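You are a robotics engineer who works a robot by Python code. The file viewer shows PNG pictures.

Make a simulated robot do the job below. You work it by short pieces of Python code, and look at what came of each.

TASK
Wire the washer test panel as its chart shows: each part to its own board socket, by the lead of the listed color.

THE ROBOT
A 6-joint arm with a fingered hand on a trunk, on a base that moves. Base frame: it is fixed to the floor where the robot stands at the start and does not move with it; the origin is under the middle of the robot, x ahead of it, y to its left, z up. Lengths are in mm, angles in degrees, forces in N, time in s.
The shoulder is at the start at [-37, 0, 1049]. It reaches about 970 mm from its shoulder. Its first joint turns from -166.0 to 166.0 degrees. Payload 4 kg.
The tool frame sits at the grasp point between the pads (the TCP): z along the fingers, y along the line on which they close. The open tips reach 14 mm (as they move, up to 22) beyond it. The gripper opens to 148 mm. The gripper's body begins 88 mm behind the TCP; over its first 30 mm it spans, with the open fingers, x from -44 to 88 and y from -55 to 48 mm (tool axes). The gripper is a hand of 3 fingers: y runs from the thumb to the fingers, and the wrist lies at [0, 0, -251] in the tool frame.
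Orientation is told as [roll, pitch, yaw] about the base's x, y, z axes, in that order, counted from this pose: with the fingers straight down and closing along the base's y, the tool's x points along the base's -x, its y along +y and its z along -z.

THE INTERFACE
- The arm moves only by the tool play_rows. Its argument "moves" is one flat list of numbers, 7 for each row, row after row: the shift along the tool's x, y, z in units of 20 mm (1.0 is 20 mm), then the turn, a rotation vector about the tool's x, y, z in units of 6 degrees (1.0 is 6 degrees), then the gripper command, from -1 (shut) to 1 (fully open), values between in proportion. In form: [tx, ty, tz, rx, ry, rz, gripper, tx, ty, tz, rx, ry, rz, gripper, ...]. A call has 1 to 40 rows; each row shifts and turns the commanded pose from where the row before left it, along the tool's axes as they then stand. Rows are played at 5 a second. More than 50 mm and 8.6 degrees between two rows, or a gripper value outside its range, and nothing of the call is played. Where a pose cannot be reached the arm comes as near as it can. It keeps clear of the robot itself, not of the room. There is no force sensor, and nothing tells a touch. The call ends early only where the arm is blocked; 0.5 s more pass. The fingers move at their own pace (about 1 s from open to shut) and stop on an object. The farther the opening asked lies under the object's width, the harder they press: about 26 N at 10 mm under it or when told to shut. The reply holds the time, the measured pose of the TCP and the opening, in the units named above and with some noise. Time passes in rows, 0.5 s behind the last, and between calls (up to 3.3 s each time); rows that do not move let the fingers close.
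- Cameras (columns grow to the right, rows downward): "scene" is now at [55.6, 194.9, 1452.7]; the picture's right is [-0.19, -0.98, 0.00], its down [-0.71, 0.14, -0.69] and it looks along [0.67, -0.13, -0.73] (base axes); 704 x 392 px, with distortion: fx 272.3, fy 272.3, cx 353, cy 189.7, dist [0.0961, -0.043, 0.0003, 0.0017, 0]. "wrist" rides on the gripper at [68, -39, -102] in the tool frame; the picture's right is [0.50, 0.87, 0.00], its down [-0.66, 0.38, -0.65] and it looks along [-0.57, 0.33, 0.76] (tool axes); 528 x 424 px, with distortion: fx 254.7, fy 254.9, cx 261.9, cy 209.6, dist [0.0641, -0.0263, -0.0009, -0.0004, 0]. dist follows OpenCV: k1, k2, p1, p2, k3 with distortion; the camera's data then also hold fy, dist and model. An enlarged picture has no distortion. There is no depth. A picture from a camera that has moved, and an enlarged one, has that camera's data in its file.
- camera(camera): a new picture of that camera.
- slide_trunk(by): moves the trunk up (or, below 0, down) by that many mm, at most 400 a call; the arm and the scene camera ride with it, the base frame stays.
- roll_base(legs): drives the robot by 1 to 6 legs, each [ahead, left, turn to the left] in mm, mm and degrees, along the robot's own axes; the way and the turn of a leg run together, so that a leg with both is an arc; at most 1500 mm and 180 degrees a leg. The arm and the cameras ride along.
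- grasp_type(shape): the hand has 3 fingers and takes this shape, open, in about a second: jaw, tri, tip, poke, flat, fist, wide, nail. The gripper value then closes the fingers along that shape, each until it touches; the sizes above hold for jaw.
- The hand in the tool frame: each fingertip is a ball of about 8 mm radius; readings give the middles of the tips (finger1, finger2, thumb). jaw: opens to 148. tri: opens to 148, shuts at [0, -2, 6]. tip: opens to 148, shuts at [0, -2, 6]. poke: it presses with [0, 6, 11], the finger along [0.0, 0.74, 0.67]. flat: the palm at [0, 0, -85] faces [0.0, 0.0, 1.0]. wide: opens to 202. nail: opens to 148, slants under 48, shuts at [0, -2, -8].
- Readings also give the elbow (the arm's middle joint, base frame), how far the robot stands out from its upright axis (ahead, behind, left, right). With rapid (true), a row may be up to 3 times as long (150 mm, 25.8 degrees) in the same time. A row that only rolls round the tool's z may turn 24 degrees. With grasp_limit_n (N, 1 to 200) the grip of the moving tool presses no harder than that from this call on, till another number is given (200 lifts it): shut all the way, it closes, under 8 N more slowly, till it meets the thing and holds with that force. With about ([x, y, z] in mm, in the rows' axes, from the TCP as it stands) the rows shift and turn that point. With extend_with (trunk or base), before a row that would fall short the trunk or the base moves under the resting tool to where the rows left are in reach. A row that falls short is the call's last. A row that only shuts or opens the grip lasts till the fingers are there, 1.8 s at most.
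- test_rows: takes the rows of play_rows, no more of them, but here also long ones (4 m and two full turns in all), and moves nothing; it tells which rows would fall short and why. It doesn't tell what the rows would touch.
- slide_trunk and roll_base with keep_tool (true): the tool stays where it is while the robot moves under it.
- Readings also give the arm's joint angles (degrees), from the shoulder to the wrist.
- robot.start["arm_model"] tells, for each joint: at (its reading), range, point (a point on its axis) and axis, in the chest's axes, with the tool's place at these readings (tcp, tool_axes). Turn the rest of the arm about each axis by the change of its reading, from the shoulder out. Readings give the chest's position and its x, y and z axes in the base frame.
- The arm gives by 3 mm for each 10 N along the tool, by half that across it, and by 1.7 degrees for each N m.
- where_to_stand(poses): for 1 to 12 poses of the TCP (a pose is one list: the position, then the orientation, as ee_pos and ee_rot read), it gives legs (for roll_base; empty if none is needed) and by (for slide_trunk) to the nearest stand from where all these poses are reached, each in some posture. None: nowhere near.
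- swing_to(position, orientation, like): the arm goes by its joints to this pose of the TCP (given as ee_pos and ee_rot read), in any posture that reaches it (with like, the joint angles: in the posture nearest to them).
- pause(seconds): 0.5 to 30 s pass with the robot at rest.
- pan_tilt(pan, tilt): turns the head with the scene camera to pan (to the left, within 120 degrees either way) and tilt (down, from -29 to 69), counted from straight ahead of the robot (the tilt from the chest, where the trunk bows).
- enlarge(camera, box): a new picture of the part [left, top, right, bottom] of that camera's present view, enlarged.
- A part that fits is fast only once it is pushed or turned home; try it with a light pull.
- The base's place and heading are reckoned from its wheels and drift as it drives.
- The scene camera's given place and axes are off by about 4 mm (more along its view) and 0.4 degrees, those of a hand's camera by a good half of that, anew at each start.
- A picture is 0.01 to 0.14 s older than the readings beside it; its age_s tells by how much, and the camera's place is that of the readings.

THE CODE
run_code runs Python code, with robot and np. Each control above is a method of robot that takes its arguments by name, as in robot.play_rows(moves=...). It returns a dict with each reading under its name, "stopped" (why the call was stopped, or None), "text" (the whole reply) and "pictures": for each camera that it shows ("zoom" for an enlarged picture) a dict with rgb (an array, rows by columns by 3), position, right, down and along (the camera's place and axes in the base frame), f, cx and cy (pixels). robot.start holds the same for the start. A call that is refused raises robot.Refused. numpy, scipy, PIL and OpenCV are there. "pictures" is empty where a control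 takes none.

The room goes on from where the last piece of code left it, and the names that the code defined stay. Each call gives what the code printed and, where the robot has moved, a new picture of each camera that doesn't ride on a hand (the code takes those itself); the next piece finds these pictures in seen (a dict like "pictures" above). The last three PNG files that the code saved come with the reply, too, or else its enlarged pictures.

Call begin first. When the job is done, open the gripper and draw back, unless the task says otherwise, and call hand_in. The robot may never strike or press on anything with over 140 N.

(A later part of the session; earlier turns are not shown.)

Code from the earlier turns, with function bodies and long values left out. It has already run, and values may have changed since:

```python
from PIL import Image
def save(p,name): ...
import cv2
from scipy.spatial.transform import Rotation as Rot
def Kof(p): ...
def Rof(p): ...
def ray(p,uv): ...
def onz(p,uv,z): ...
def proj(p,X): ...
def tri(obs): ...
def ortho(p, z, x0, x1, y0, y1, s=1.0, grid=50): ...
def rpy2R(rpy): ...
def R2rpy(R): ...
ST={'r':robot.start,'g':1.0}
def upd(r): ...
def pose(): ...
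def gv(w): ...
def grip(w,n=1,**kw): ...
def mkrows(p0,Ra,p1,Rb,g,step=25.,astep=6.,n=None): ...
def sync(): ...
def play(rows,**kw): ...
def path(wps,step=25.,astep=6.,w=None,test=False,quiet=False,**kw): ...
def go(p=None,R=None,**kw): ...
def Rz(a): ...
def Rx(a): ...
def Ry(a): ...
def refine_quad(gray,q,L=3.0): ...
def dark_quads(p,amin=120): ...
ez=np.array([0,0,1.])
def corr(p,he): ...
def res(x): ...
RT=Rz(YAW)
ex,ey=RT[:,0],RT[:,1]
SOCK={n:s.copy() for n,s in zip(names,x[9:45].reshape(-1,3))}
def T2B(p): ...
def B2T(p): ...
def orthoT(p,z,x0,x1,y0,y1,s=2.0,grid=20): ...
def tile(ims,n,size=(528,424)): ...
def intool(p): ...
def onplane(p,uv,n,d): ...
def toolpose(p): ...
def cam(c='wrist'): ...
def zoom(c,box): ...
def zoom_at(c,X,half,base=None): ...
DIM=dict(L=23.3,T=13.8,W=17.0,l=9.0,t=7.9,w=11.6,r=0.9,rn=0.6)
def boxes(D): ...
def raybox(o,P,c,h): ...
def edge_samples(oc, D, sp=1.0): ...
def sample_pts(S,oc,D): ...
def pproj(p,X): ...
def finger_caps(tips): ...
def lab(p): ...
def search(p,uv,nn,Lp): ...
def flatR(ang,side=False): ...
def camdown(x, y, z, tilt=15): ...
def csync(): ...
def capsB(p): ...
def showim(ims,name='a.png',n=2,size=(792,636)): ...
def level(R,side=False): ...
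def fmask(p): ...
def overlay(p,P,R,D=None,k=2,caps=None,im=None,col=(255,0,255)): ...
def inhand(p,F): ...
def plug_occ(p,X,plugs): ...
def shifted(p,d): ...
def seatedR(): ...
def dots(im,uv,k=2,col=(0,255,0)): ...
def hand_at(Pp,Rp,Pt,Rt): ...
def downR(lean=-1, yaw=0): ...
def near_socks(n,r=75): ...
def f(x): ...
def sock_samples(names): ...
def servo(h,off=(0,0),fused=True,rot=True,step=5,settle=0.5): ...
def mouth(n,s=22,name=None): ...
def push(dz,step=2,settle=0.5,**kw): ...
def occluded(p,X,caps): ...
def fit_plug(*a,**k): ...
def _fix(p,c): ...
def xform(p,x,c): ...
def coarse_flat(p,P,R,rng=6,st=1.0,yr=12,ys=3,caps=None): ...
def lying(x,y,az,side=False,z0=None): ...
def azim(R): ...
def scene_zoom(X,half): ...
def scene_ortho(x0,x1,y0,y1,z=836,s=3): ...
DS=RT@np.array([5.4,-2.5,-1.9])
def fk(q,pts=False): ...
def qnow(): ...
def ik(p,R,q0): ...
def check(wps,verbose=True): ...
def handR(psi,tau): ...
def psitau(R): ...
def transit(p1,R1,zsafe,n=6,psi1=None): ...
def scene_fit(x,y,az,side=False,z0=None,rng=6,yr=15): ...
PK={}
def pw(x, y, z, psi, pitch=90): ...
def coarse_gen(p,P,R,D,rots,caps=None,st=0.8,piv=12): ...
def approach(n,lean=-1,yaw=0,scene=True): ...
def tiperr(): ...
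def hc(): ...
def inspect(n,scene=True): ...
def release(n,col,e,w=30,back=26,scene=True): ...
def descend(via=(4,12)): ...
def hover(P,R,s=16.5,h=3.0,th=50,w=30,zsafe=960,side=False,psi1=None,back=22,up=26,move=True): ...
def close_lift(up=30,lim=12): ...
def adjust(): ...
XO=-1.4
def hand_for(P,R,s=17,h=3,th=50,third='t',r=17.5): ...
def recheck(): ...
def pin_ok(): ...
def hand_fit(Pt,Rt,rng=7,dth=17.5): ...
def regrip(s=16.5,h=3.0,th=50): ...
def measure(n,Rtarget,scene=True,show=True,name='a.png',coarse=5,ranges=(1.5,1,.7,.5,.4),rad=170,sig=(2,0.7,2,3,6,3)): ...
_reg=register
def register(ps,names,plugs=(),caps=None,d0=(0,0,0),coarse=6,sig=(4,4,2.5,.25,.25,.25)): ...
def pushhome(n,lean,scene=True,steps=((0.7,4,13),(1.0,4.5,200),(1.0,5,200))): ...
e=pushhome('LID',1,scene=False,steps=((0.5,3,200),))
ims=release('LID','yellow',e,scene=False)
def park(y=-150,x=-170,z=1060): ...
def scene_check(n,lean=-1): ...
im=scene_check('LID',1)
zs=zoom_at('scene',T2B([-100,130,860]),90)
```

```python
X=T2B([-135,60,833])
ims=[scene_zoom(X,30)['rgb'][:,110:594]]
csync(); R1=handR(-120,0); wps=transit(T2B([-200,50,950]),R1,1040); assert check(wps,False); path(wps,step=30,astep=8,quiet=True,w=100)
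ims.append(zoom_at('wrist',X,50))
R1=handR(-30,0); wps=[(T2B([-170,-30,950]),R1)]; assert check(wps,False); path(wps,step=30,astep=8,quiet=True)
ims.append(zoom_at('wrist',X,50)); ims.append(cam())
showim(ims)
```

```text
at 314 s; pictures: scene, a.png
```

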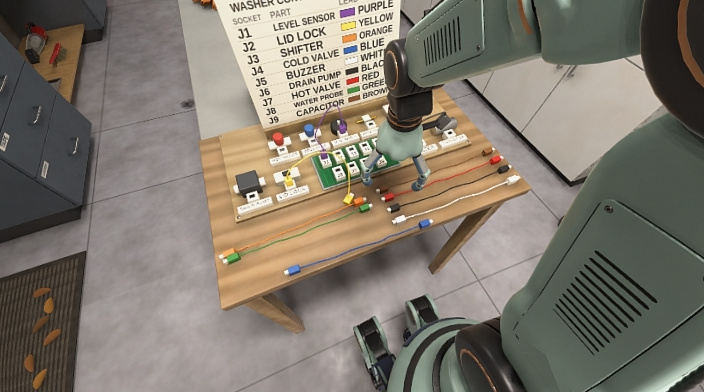

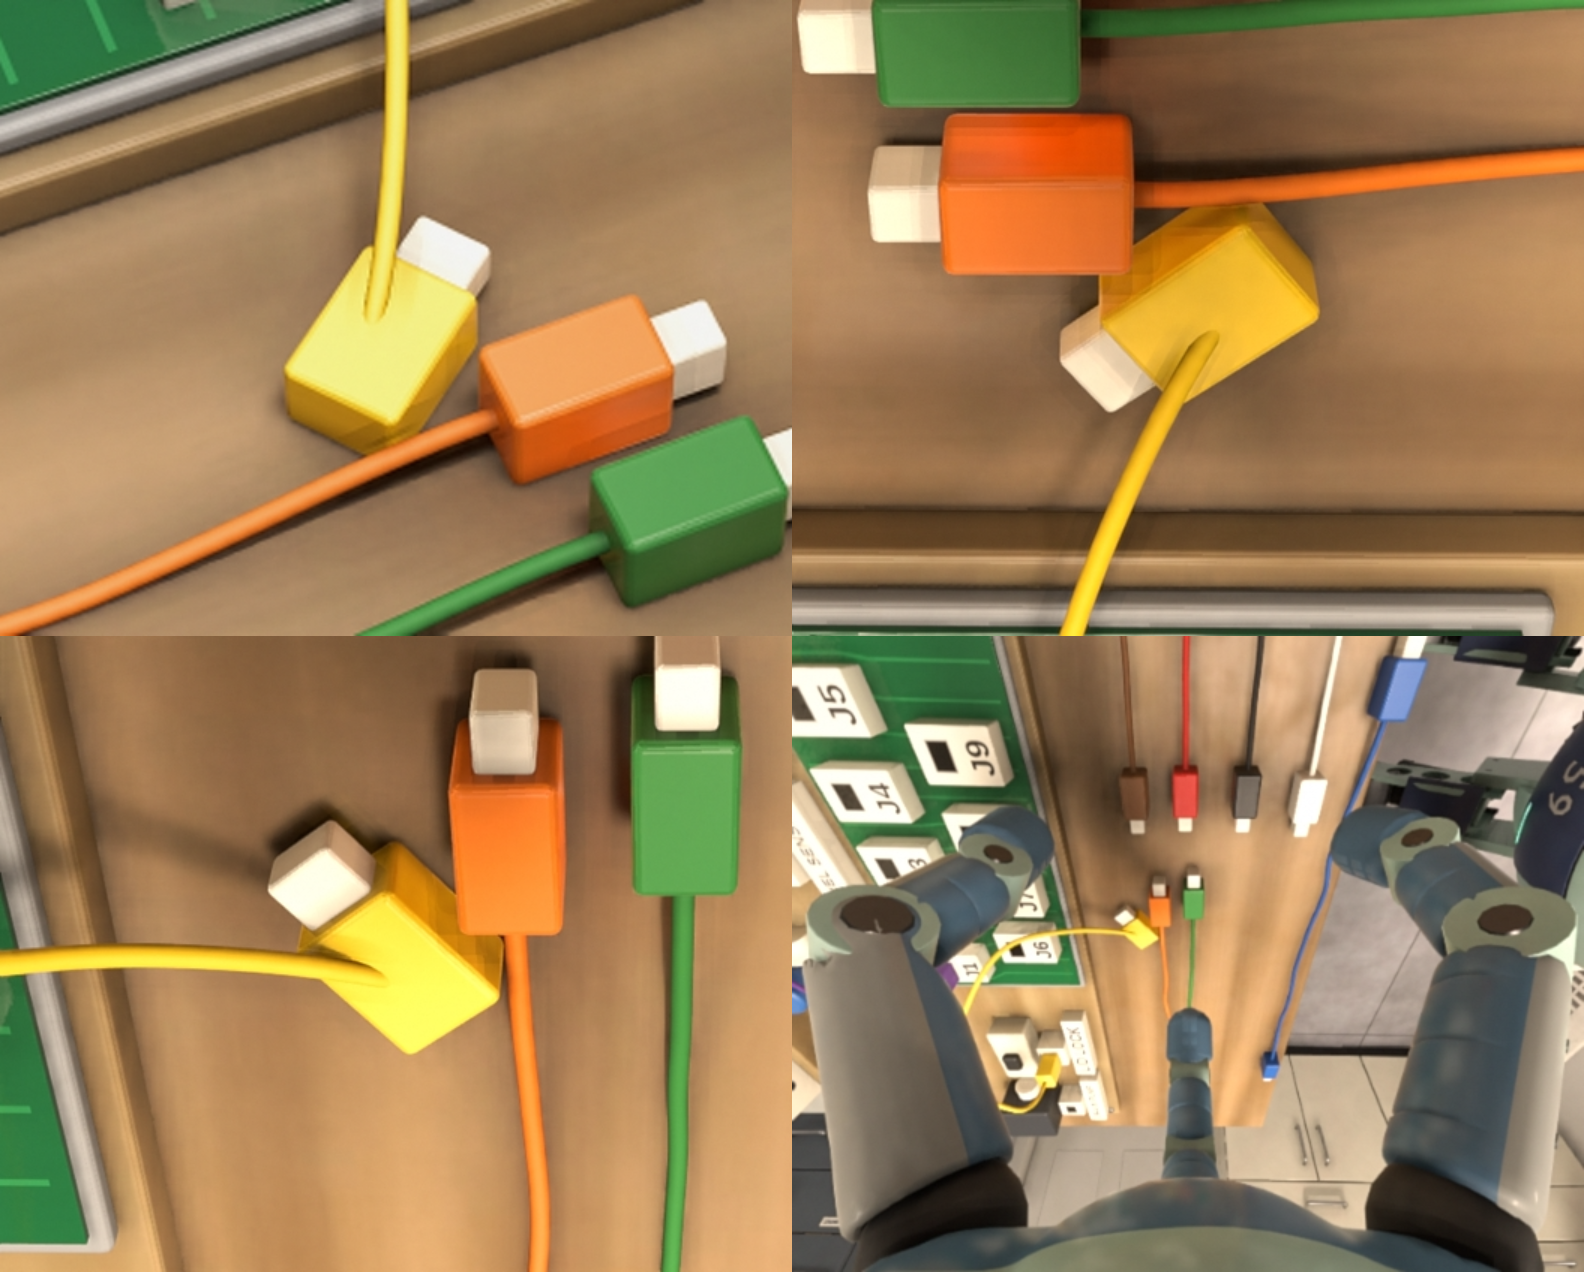

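```python
def tophover(P,R,psi,side=False,zsafe=960,move=True):
    Rh=handR(psi,0); c=P-R[:,0]*11.8; vd=Rh@np.array([-0.866,0.5,0])
    if move:
        csync(); wps=transit(c+ez*45-vd*50,Rh,zsafe); assert check(wps,False); path(wps,step=30,astep=8,quiet=True,w=0,grasp_limit_n=12)
    upd(robot.pause(seconds=0.6)); b=cam(); zz=zoom_at('wrist',c,66,b); caps=capsB(zz); ST['sock']=None
    P1,R1=coarse_flat(zz,P,R,rng=8,yr=9,ys=3,caps=caps)
    F=fit_plug([zz],P1,R1,sig=((3,2.5,3,1,3,1) if side else (3,3,2.5,1,1,3)),ranges=(2,1.5,1,.7,.5),caps=[caps])
    print('top hover fit',B2T(F['P']),azim(F['R']).round(1),F['inl'],F['n'],'vs prior',(F['P']-P)@RT,'tips',ST['r']['fingertips'])
    PK.update(P=F['P'],R=F['R'],z=zz,side=side,ok=F['inl'][0]>0.7)
    return [b,overlay(zz,F['P'],F['R'],caps=caps)]
Pg,Rg_,im=scene_fit(-173,19,-90,rng=3,yr=6)
go(None,handR(-120,0),astep=8,quiet=True)
go(T2B([-215,0,930]),handR(-180,0),astep=8,quiet=True,w=0)
ims=tophover(Pg,Rg_,-180,zsafe=900); showim([im]+ims,n=3,size=(528,424))
```

```text
scene fit [-171.92   20.58  830.48] -89.4 [0.87]
top hover fit [-167.94   10.76  831.47] -95.9 [0.61] [54] vs prior [ 3.98 -9.82  0.99] tips [[6.8, 1.6, 7.1], [-6.3, 1.7, 7.4], [-0.1, -29.1, 5.6]]
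at 322 s; pictures: scene, a.png
```

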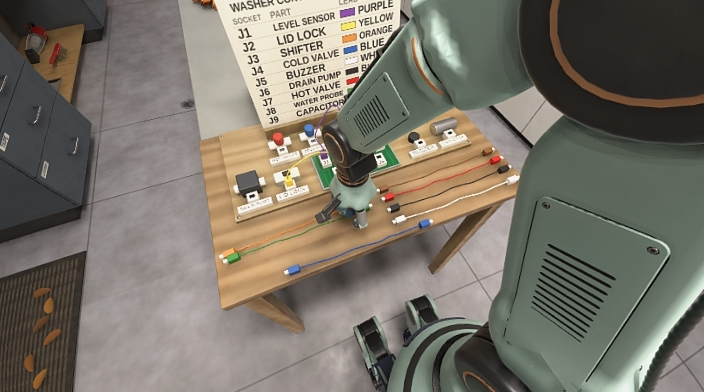

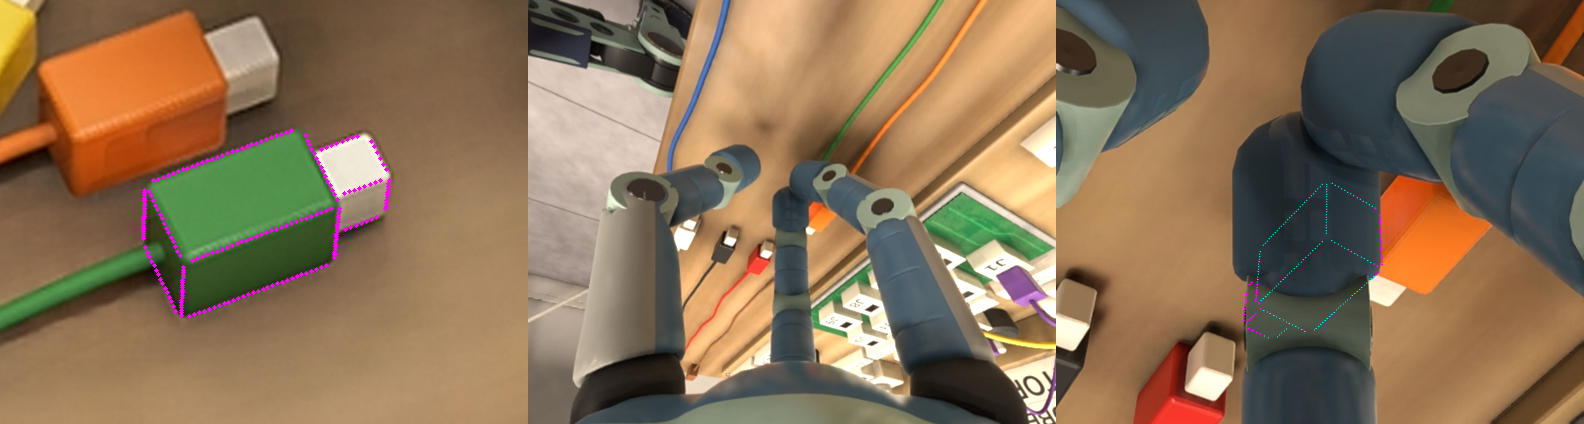

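```python
grip(40,4); r=grip(0,6); print(r['fingertips'])
def tophover(P,R,psi,side=False,zsafe=960,move=True):
    Rh=handR(psi,0); c=P-R[:,0]*11.8; vd=Rh@np.array([-0.866,0.5,0])
    if move:
        csync(); wps=transit(c+ez*48+vd*18,Rh,zsafe); assert check(wps,False); path(wps,step=30,astep=8,quiet=True)
    upd(robot.pause(seconds=0.6)); b=cam(); zz=zoom_at('wrist',c,66,b); caps=capsB(zz); ST['sock']=None
    P1,R1=coarse_flat(zz,P,R,rng=8,yr=9,ys=3,caps=caps)
    F=fit_plug([zz],P1,R1,sig=((3,2.5,3,1,3,1) if side else (3,3,2.5,1,1,3)),ranges=(2,1.5,1,.7,.5),caps=[caps])
    print('top hover fit',B2T(F['P']),azim(F['R']).round(1),F['inl'],F['n'],'vs prior',(F['P']-P)@RT,'tips',ST['r']['fingertips'])
    PK.update(P=F['P'],R=F['R'],z=zz,side=side,ok=F['inl'][0]>0.7)
    return [b,overlay(zz,F['P'],F['R'],caps=caps)]
ims=tophover(Pg,Rg_,-180,zsafe=880); showim(ims)
```

```text
[[6.1, 4.4, 6.5], [-5.8, 4.3, 6.0], [0.4, -4.8, 6.5]]
top hover fit [-174.27   21.42  828.71] -89.3 [0.93] [224] vs prior [-2.35  0.84 -1.77] tips [[6.1, 4.4, 6.5], [-5.8, 4.3, 6.0], [0.4, -4.8, 6.5]]
at 329 s; pictures: scene, a.png
```

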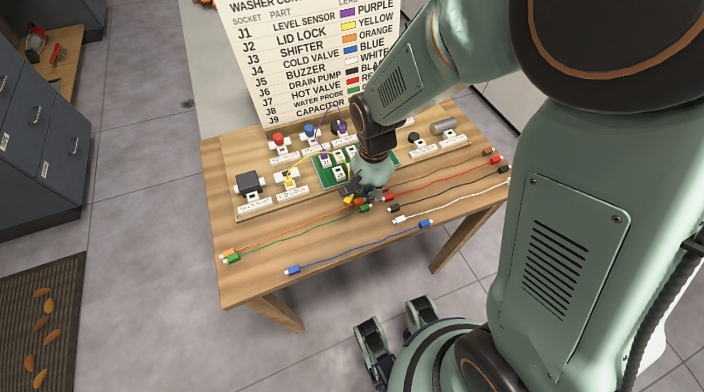

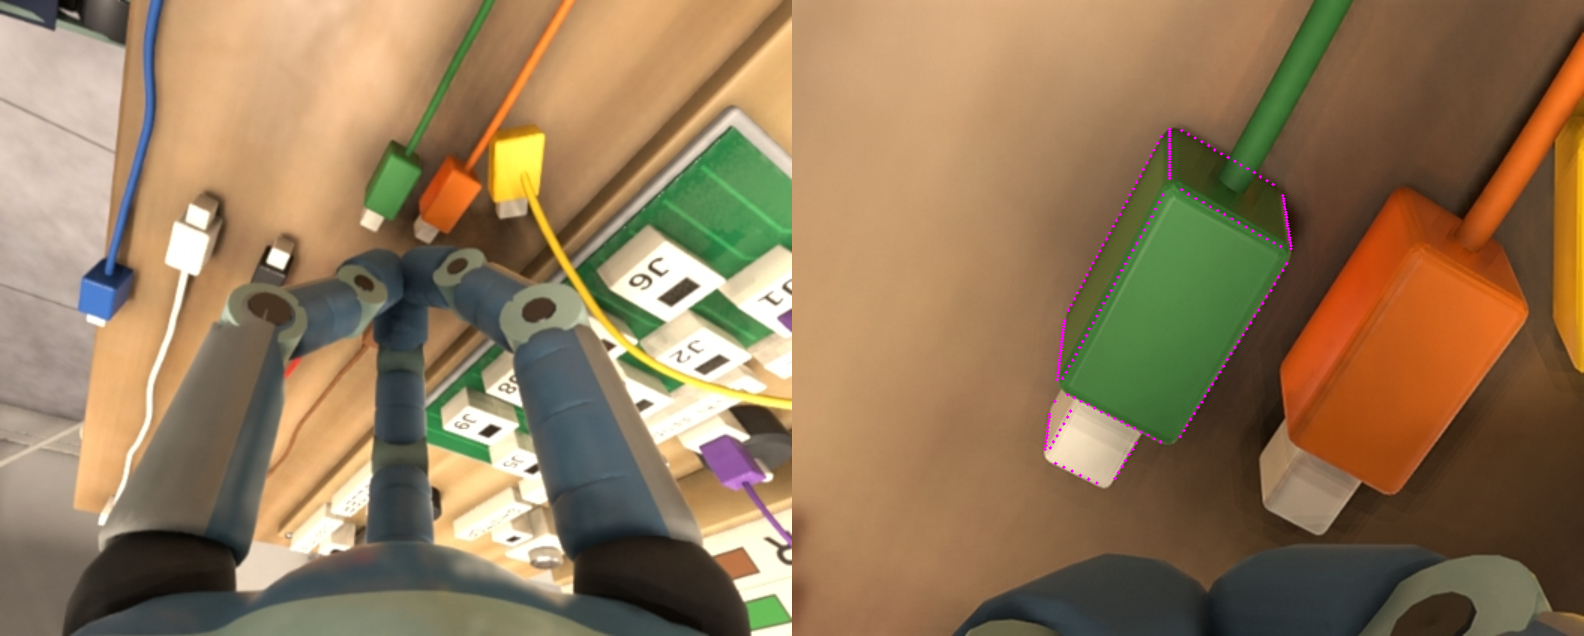

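```python
def toppress(psi,off=np.zeros(3),press=1.5):
    zz=PK['z']; ST['cp'],ST['cR']=zz['tp'].copy(),zz['tR'].copy(); P,R=PK['P'],PK['R']; Rh=handR(psi,0)
    top=P-level(R)[:,0]*11.8+ez*((DIM['T'] if PK['side'] else DIM['W'])/2)+off
    hp=top-Rh@np.array([XO,1.8,16.3-press])
    path([(hp+ez*10,Rh)],step=10,quiet=True); path([(hp,Rh)],step=3,quiet=True); r=upd(robot.pause(seconds=0.5)); print(r['fingertips'])
toppress(-180,off=ex*1.0)
a_=zoom('wrist',[160,70,370,238])
go(ST['cp']-ex*10,None,step=2.5,quiet=True); r=upd(robot.pause(seconds=0.5)); print(r['fingertips'])
b_=zoom('wrist',[160,70,370,238]); showim([a_,b_,zoom_at('scene',Pg,35)['rgb'][:,110:594]],n=3,size=(528,424))
```

```text
[[6.1, 4.4, 6.5], [-5.4, 3.9, 5.9], [0.4, -4.8, 6.5]]
[[6.1, 4.4, 6.5], [-5.4, 3.9, 5.9], [0.4, -4.8, 6.5]]
at 333 s; pictures: scene, a.png
```

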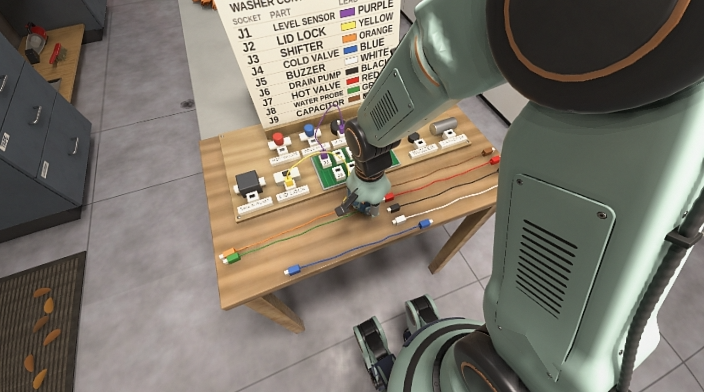

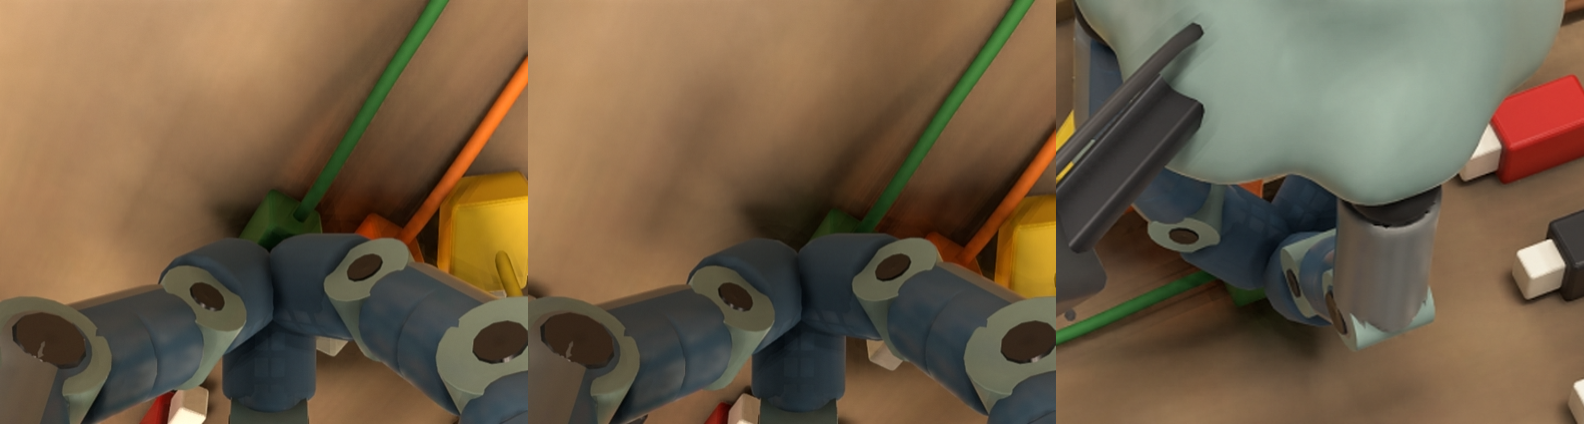

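```python
go(ST['cp']+ex*10,None,step=5,quiet=True); go(ST['cp']-ez*3,None,step=2,quiet=True); r=upd(robot.pause(seconds=0.5)); print(r['fingertips'])
a_=zoom('wrist',[160,70,370,238])
go(ST['cp']-ex*10,None,step=2.5,quiet=True); r=upd(robot.pause(seconds=0.5)); print(r['fingertips'])
b_=zoom('wrist',[160,70,370,238]); showim([a_,b_,zoom_at('scene',Pg,35)['rgb'][:,110:594]],n=3,size=(528,424))
```

```text
[[6.1, 4.4, 6.5], [-5.4, 3.9, 5.9], [0.4, -4.8, 6.5]]
[[6.1, 4.4, 6.5], [-4.5, 4.9, 5.5], [0.4, -4.8, 6.5]]
at 337 s; pictures: scene, a.png
```

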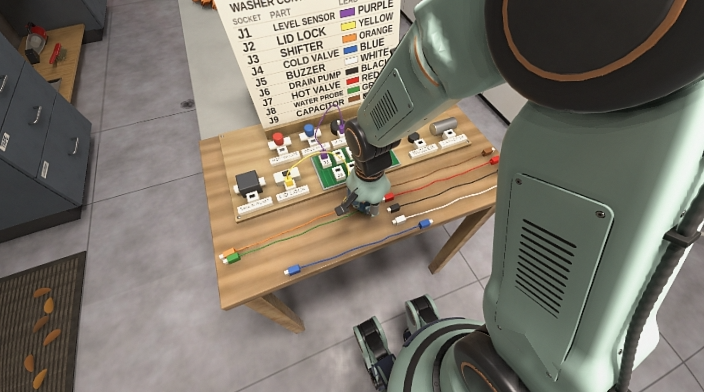

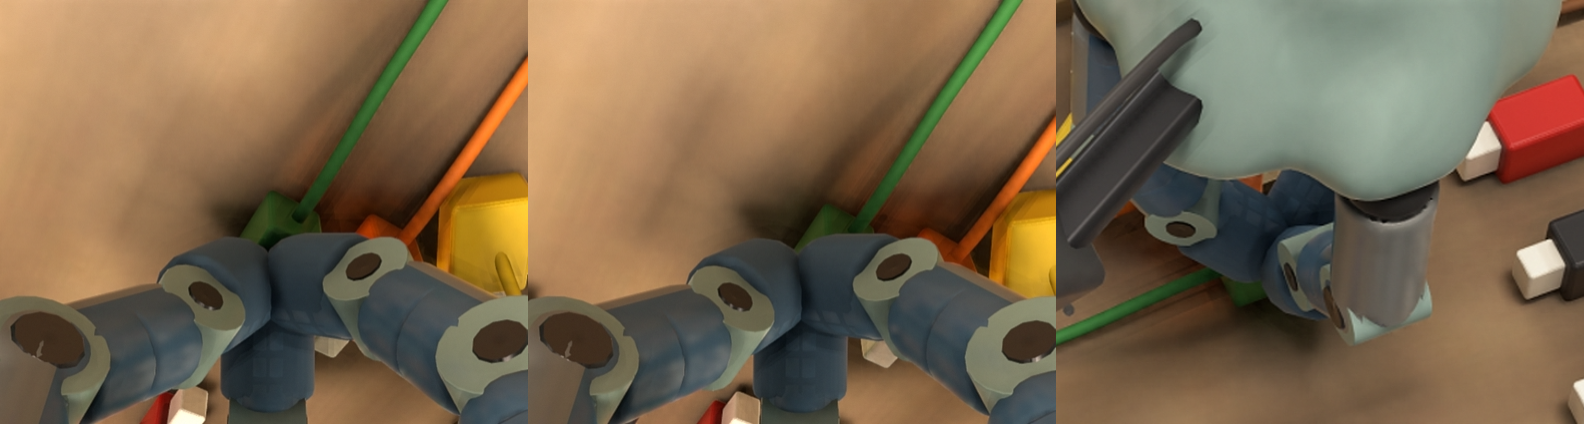

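```python
go(ST['cp']+ez*45,None,step=10,quiet=True)
go(T2B([-215,20,930]),None,step=20,quiet=True)
r=upd(robot.grasp_type(shape='poke')); r=grip(0,4); print(r['fingertips'])
csync(); Rp=handR(-270,0); wps=transit(T2B([-175,35,885]),Rp,930); assert check(wps); path(wps,step=25,astep=8,quiet=True)
upd(robot.pause(seconds=0.6)); b=cam(); zz=zoom_at('wrist',T2B([-160,45,830]),80,b); ST['sock']=None
P1,R1=coarse_flat(zz,Pg,Rg_,rng=8,yr=9,ys=3,caps=[]); F=fit_plug([zz],P1,R1,sig=(3,3,2.5,1,1,3),ranges=(2,1.5,1,.7,.5),caps=[[]])
print(B2T(F['P']),azim(F['R']),F['inl'],ST['r']['fingertips'])
showim([b,overlay(zz,F['P'],F['R'])])
```

```text
[[16.1, 9.4, -32.9], [-17.1, 9.8, -32.2], [-0.7, -0.1, 6.2]]
check True min [ -6.  -4. 126.  -2.  35.   4.] max [ -4.   6. 133.  -1.  43.  97.] end [ -6.   6. 129.  -2.  35.  97.]
[-175.86   23.15  826.93] -89.35547323607054 [0.85] [[16.1, 9.4, -32.9], [-17.1, 9.8, -32.2], [-0.7, -0.1, 6.2]]
at 346 s; pictures: scene, a.png
```

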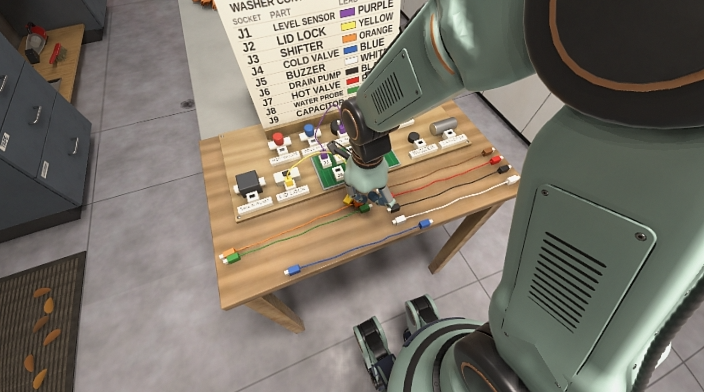

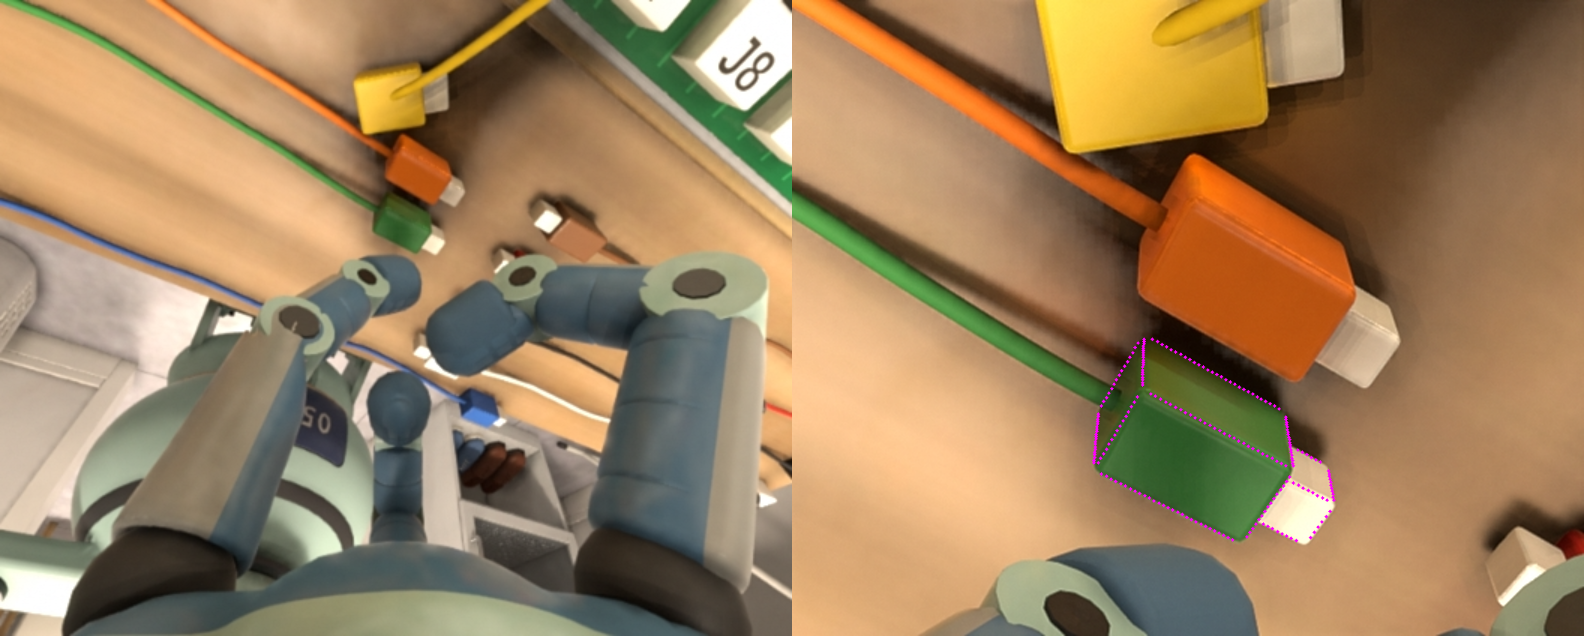

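```python
ST['cp'],ST['cR']=zz['tp'].copy(),zz['tR'].copy()
tipT=np.array([-0.5,0,6.2])+np.array([XO,0.8,2.0])
def pk(p): return p-Rp@tipT
G=F['P']; t0=G+ey*(23.5+15)+ex*10.3+ez*1.5
path([(pk(t0+ez*30),Rp),(pk(t0),Rp)],step=6,quiet=True); r=upd(robot.pause(seconds=0.5)); print(r['fingertips'])
ims=[zoom('wrist',[140,60,390,260])]
path([(pk(t0-ex*15-ey*4),Rp)],step=4,quiet=True); ims.append(zoom('wrist',[140,60,390,260]))
path([(pk(t0-ex*48-ey*10),Rp)],step=4,quiet=True); ims.append(zoom('wrist',[140,60,390,260]))
go(ST['cp']+ex*4,None,quiet=True); go(ST['cp']+ez*40,None,step=10,quiet=True); ims.append(cam())
showim(ims)
```

```text
[[16.1, 9.4, -32.9], [-17.1, 9.8, -32.2], [-0.7, -0.1, 6.2]]
at 355 s; pictures: scene, a.png
```

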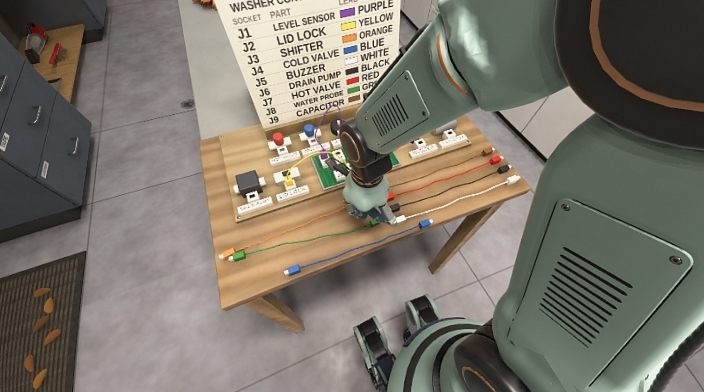

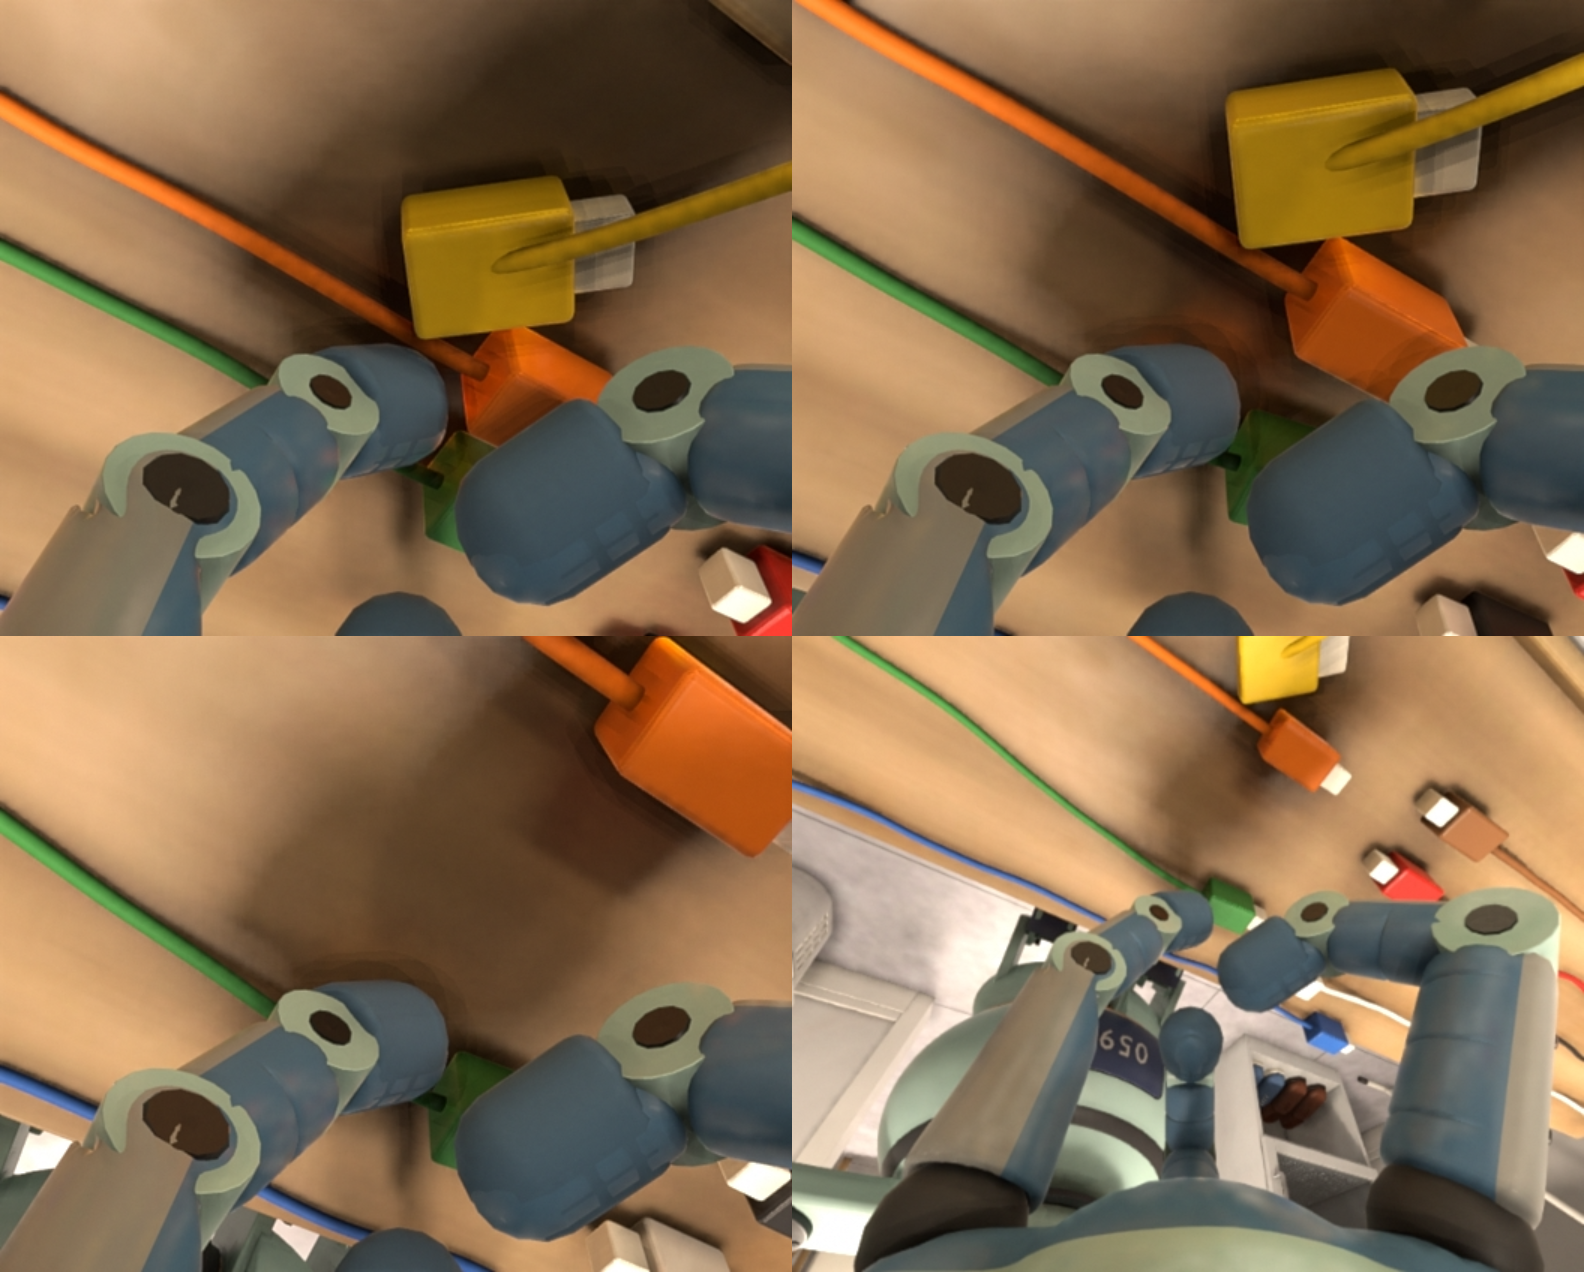

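```python
csync(); Rp=handR(-110,0); wps=transit(T2B([-160,5,885]),Rp,915); assert check(wps); path(wps,step=25,astep=8,quiet=True)
upd(robot.pause(seconds=0.6)); b=cam(); Po,Ro=lying(-151,27,-90); zz=zoom_at('wrist',Po+ey*12,80,b); ST['sock']=None
P1,R1=coarse_flat(zz,Po,Ro,rng=8,yr=9,ys=3,caps=[]); F=fit_plug([zz],P1,R1,sig=(3,3,2.5,1,1,3),ranges=(2,1.5,1,.7,.5),caps=[[]])
print(B2T(F['P']),azim(F['R']),F['inl'],ST['r']['fingertips'])
showim([b,overlay(zz,F['P'],F['R'])])
```

```text
check True min [-10.  -1. 125.  -3.  36. -69.] max [ -1.   8. 133.  -0.  41. 102.] end [ -1.   8. 126.  -0.  36. -69.]
[-150.72   27.7   828.78] -90.11815876702491 [0.72] [[16.1, 9.4, -32.9], [-17.1, 9.8, -32.2], [-0.7, -0.1, 6.2]]
at 361 s; pictures: scene, a.png
```

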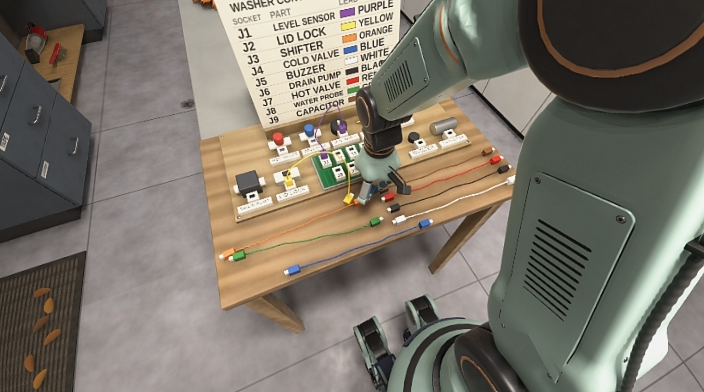

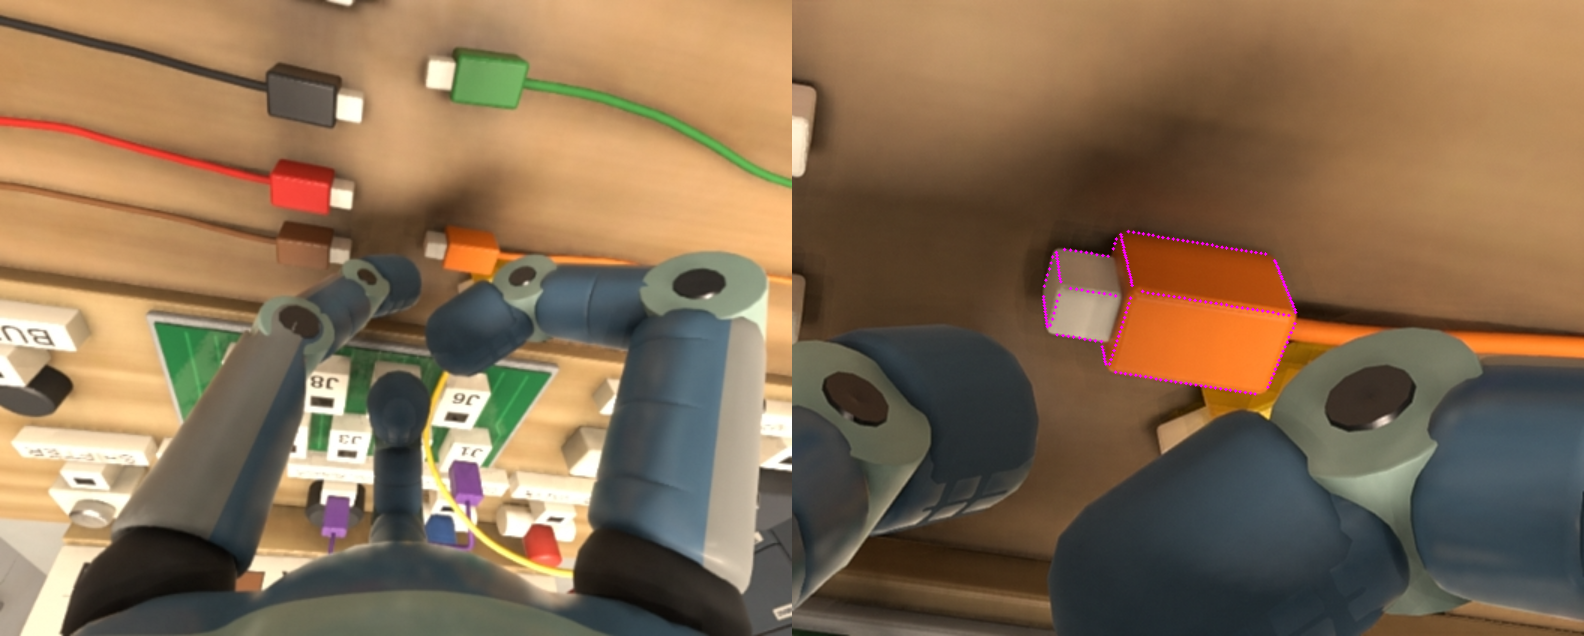

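```python
ST['cp'],ST['cR']=zz['tp'].copy(),zz['tR'].copy()
G=F['P']; t0=G+ey*3+ex*19+ez*1.0
path([(pk(t0+ez*30),Rp),(pk(t0),Rp)],step=6,quiet=True); r=upd(robot.pause(seconds=0.5)); print(r['fingertips'])
path([(pk(t0-ex*7+ey*6),Rp),(pk(t0-ex*27+ey*8),Rp)],step=3,quiet=True)
go(ST['cp']+ex*3,None,quiet=True); go(ST['cp']+ez*25-ey*25,None,step=10,quiet=True)
go(T2B([-190,-90,960]),None,step=20,quiet=True); upd(robot.grasp_type(shape='jaw')); ST['g']=1.0; grip(36,6)
Image.fromarray(scene_ortho(-260,-60,-60,210,s=4)).save('a.png')
```

```text
[[16.1, 9.4, -32.9], [-17.1, 9.8, -32.2], [-0.7, -0.1, 6.2]]
at 375 s; pictures: scene, a.png
```

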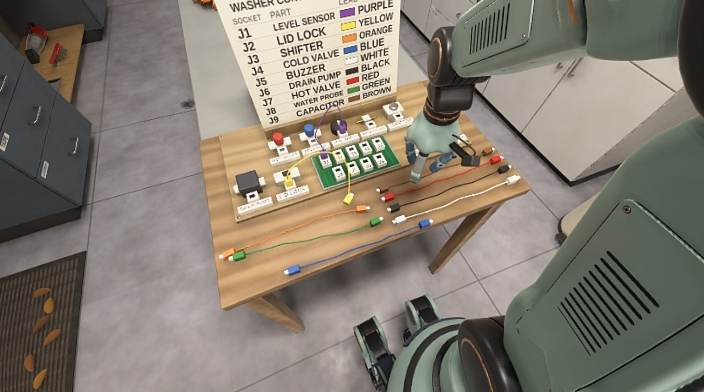

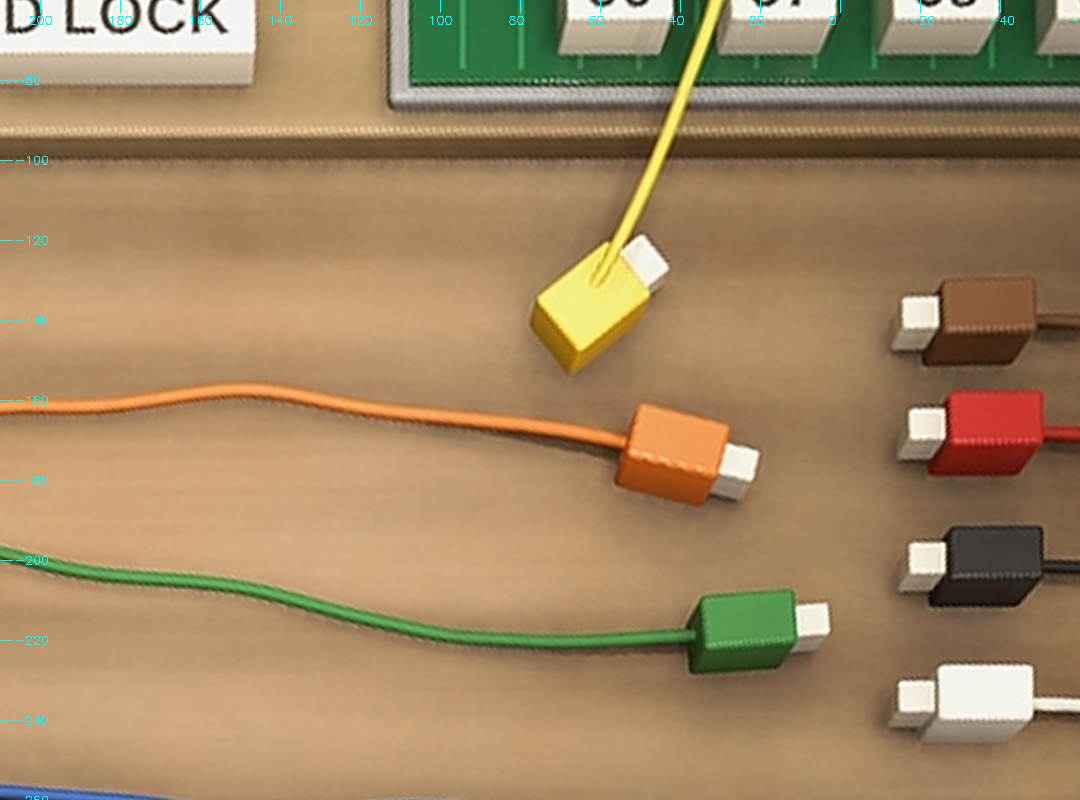

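```python
Py,Ry_,im=scene_fit(-129,53,-50,side=True,rng=5,yr=15)
ims=hover(Py,Ry_,s=7,h=3.7,th=10,w=34,zsafe=950,side=True,back=18,up=36)
showim([im]+ims,n=3,size=(528,424)); print(ST['r']['joint angles'])
```

```text
scene fit [-126.15   52.09  828.92] -51.2 [0.64]
hover fit [-127.46   55.27  828.52] -51.2 [0.84] [210] vs prior [-1.32  3.18 -0.4 ] tips [[21.4, 13.6, 6.4], [-20.7, 12.9, 5.8], [0.2, -25.5, 5.9]]
[-15.4, 10.5, 0.0, 125.2, -22.5, 32.4, -94.8]
at 381 s; pictures: scene, a.png
```

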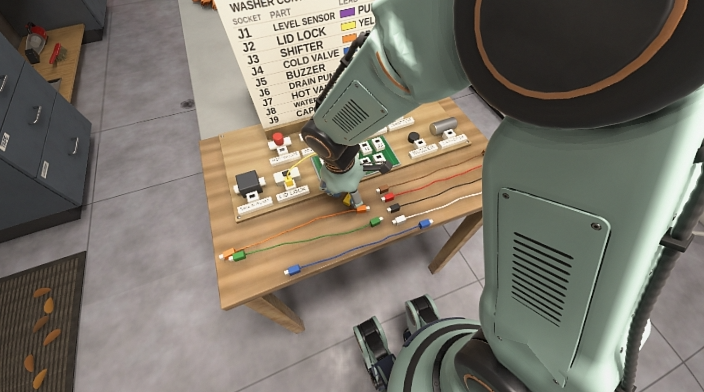

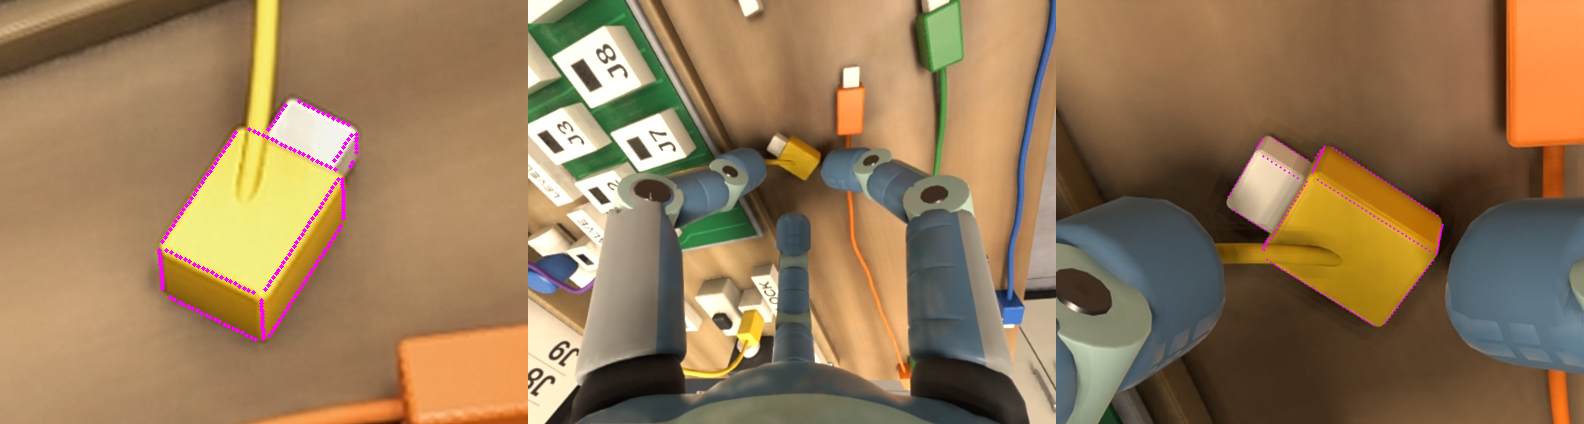

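```python
ims=descend(via=(1,18))
if not pin_ok(): ims=adjust()
r=grip(17,5,grasp_limit_n=6); print(r['gripper_width'],r['fingertips'])
ims.append(zoom('wrist',[185,105,345,233]))
p0,Rk=ST['cp'].copy(),ST['cR'].copy()
go(p0+ez*14,None,step=5,quiet=True); ims.append(zoom('wrist',[185,105,345,233])); showim(ims,n=3,size=(528,424))
```

```text
pinch point in plug (a,n,up) [-6.39  0.15  5.56] [0.7] tips [[22.4, 12.3, 6.1], [-20.7, 12.9, 5.8], [0.2, -25.5, 5.9]]
pinch point in plug (a,n,up) [-7.16 -0.04  5.14] [0.71] tips [[22.4, 12.3, 6.1], [-20.7, 12.9, 5.8], [0.2, -25.5, 5.9]]
20.5 [[14.8, 3.8, 4.4], [-15.1, 6.7, 4.7], [1.2, -12.9, 2.5]]
at 387 s; pictures: scene, a.png
```

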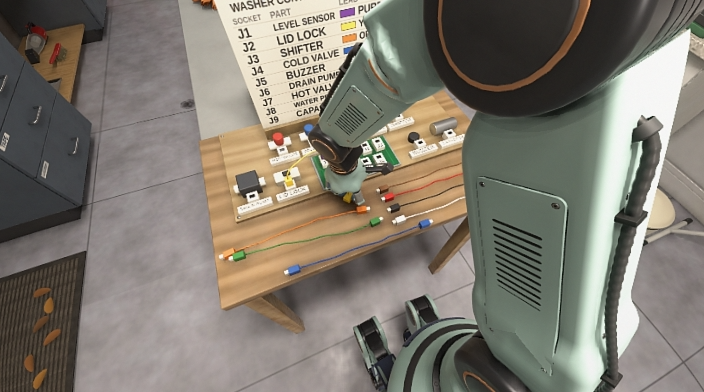

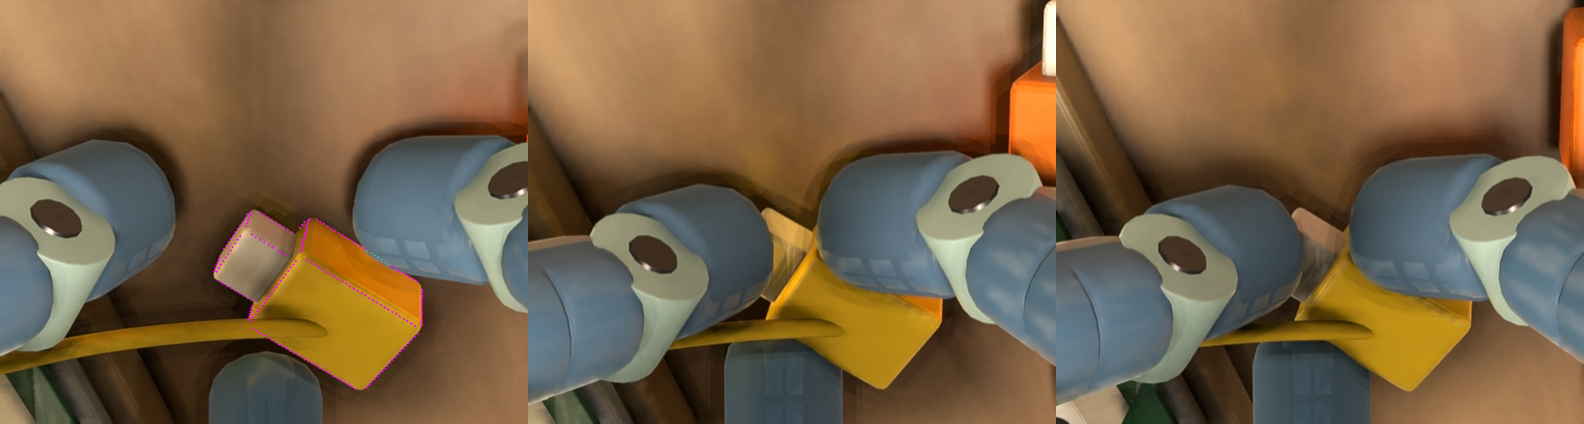

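```python
Pn=p0+Rk@PK['Pt']; az0=azim(Rk@PK['Rt']); print(B2T(Pn),az0)
def moved(x,y,az,dz):
    Q=Rz(az-az0); return T2B([x,y,Pn[2]+dz])+Q@(p0-Pn),Q@Rk
wps=[moved(-140,70,-70,20),moved(-175,90,-130,20),moved(-196,100,-188,20),moved(-196,100,-188,1.5)]
assert check(wps); path(wps,step=8,astep=7,quiet=True)
ims=[zoom('wrist',[185,105,345,233])]
grip(36,5); ims.append(zoom('wrist',[185,105,345,233]))
go(ST['cp']+ez*45,None,step=8,quiet=True); go(ST['cp']+ez*40-ex*45-ey*30,None,step=12,quiet=True); ims.append(cam())
showim(ims,n=3,size=(528,424)); park(); save(zoom_at('scene',T2B([-130,130,860]),90),'b.png')
```

```text
[-127.77   55.56  825.26] -51.034211159472115
check True min [-18.  14. 121. -24.  32. -84.] max [-14.  16. 124.   2.  44.  21.] end [-14.  16. 124.   2.  39.  21.]
at 401 s; pictures: scene, a.png, b.png
```

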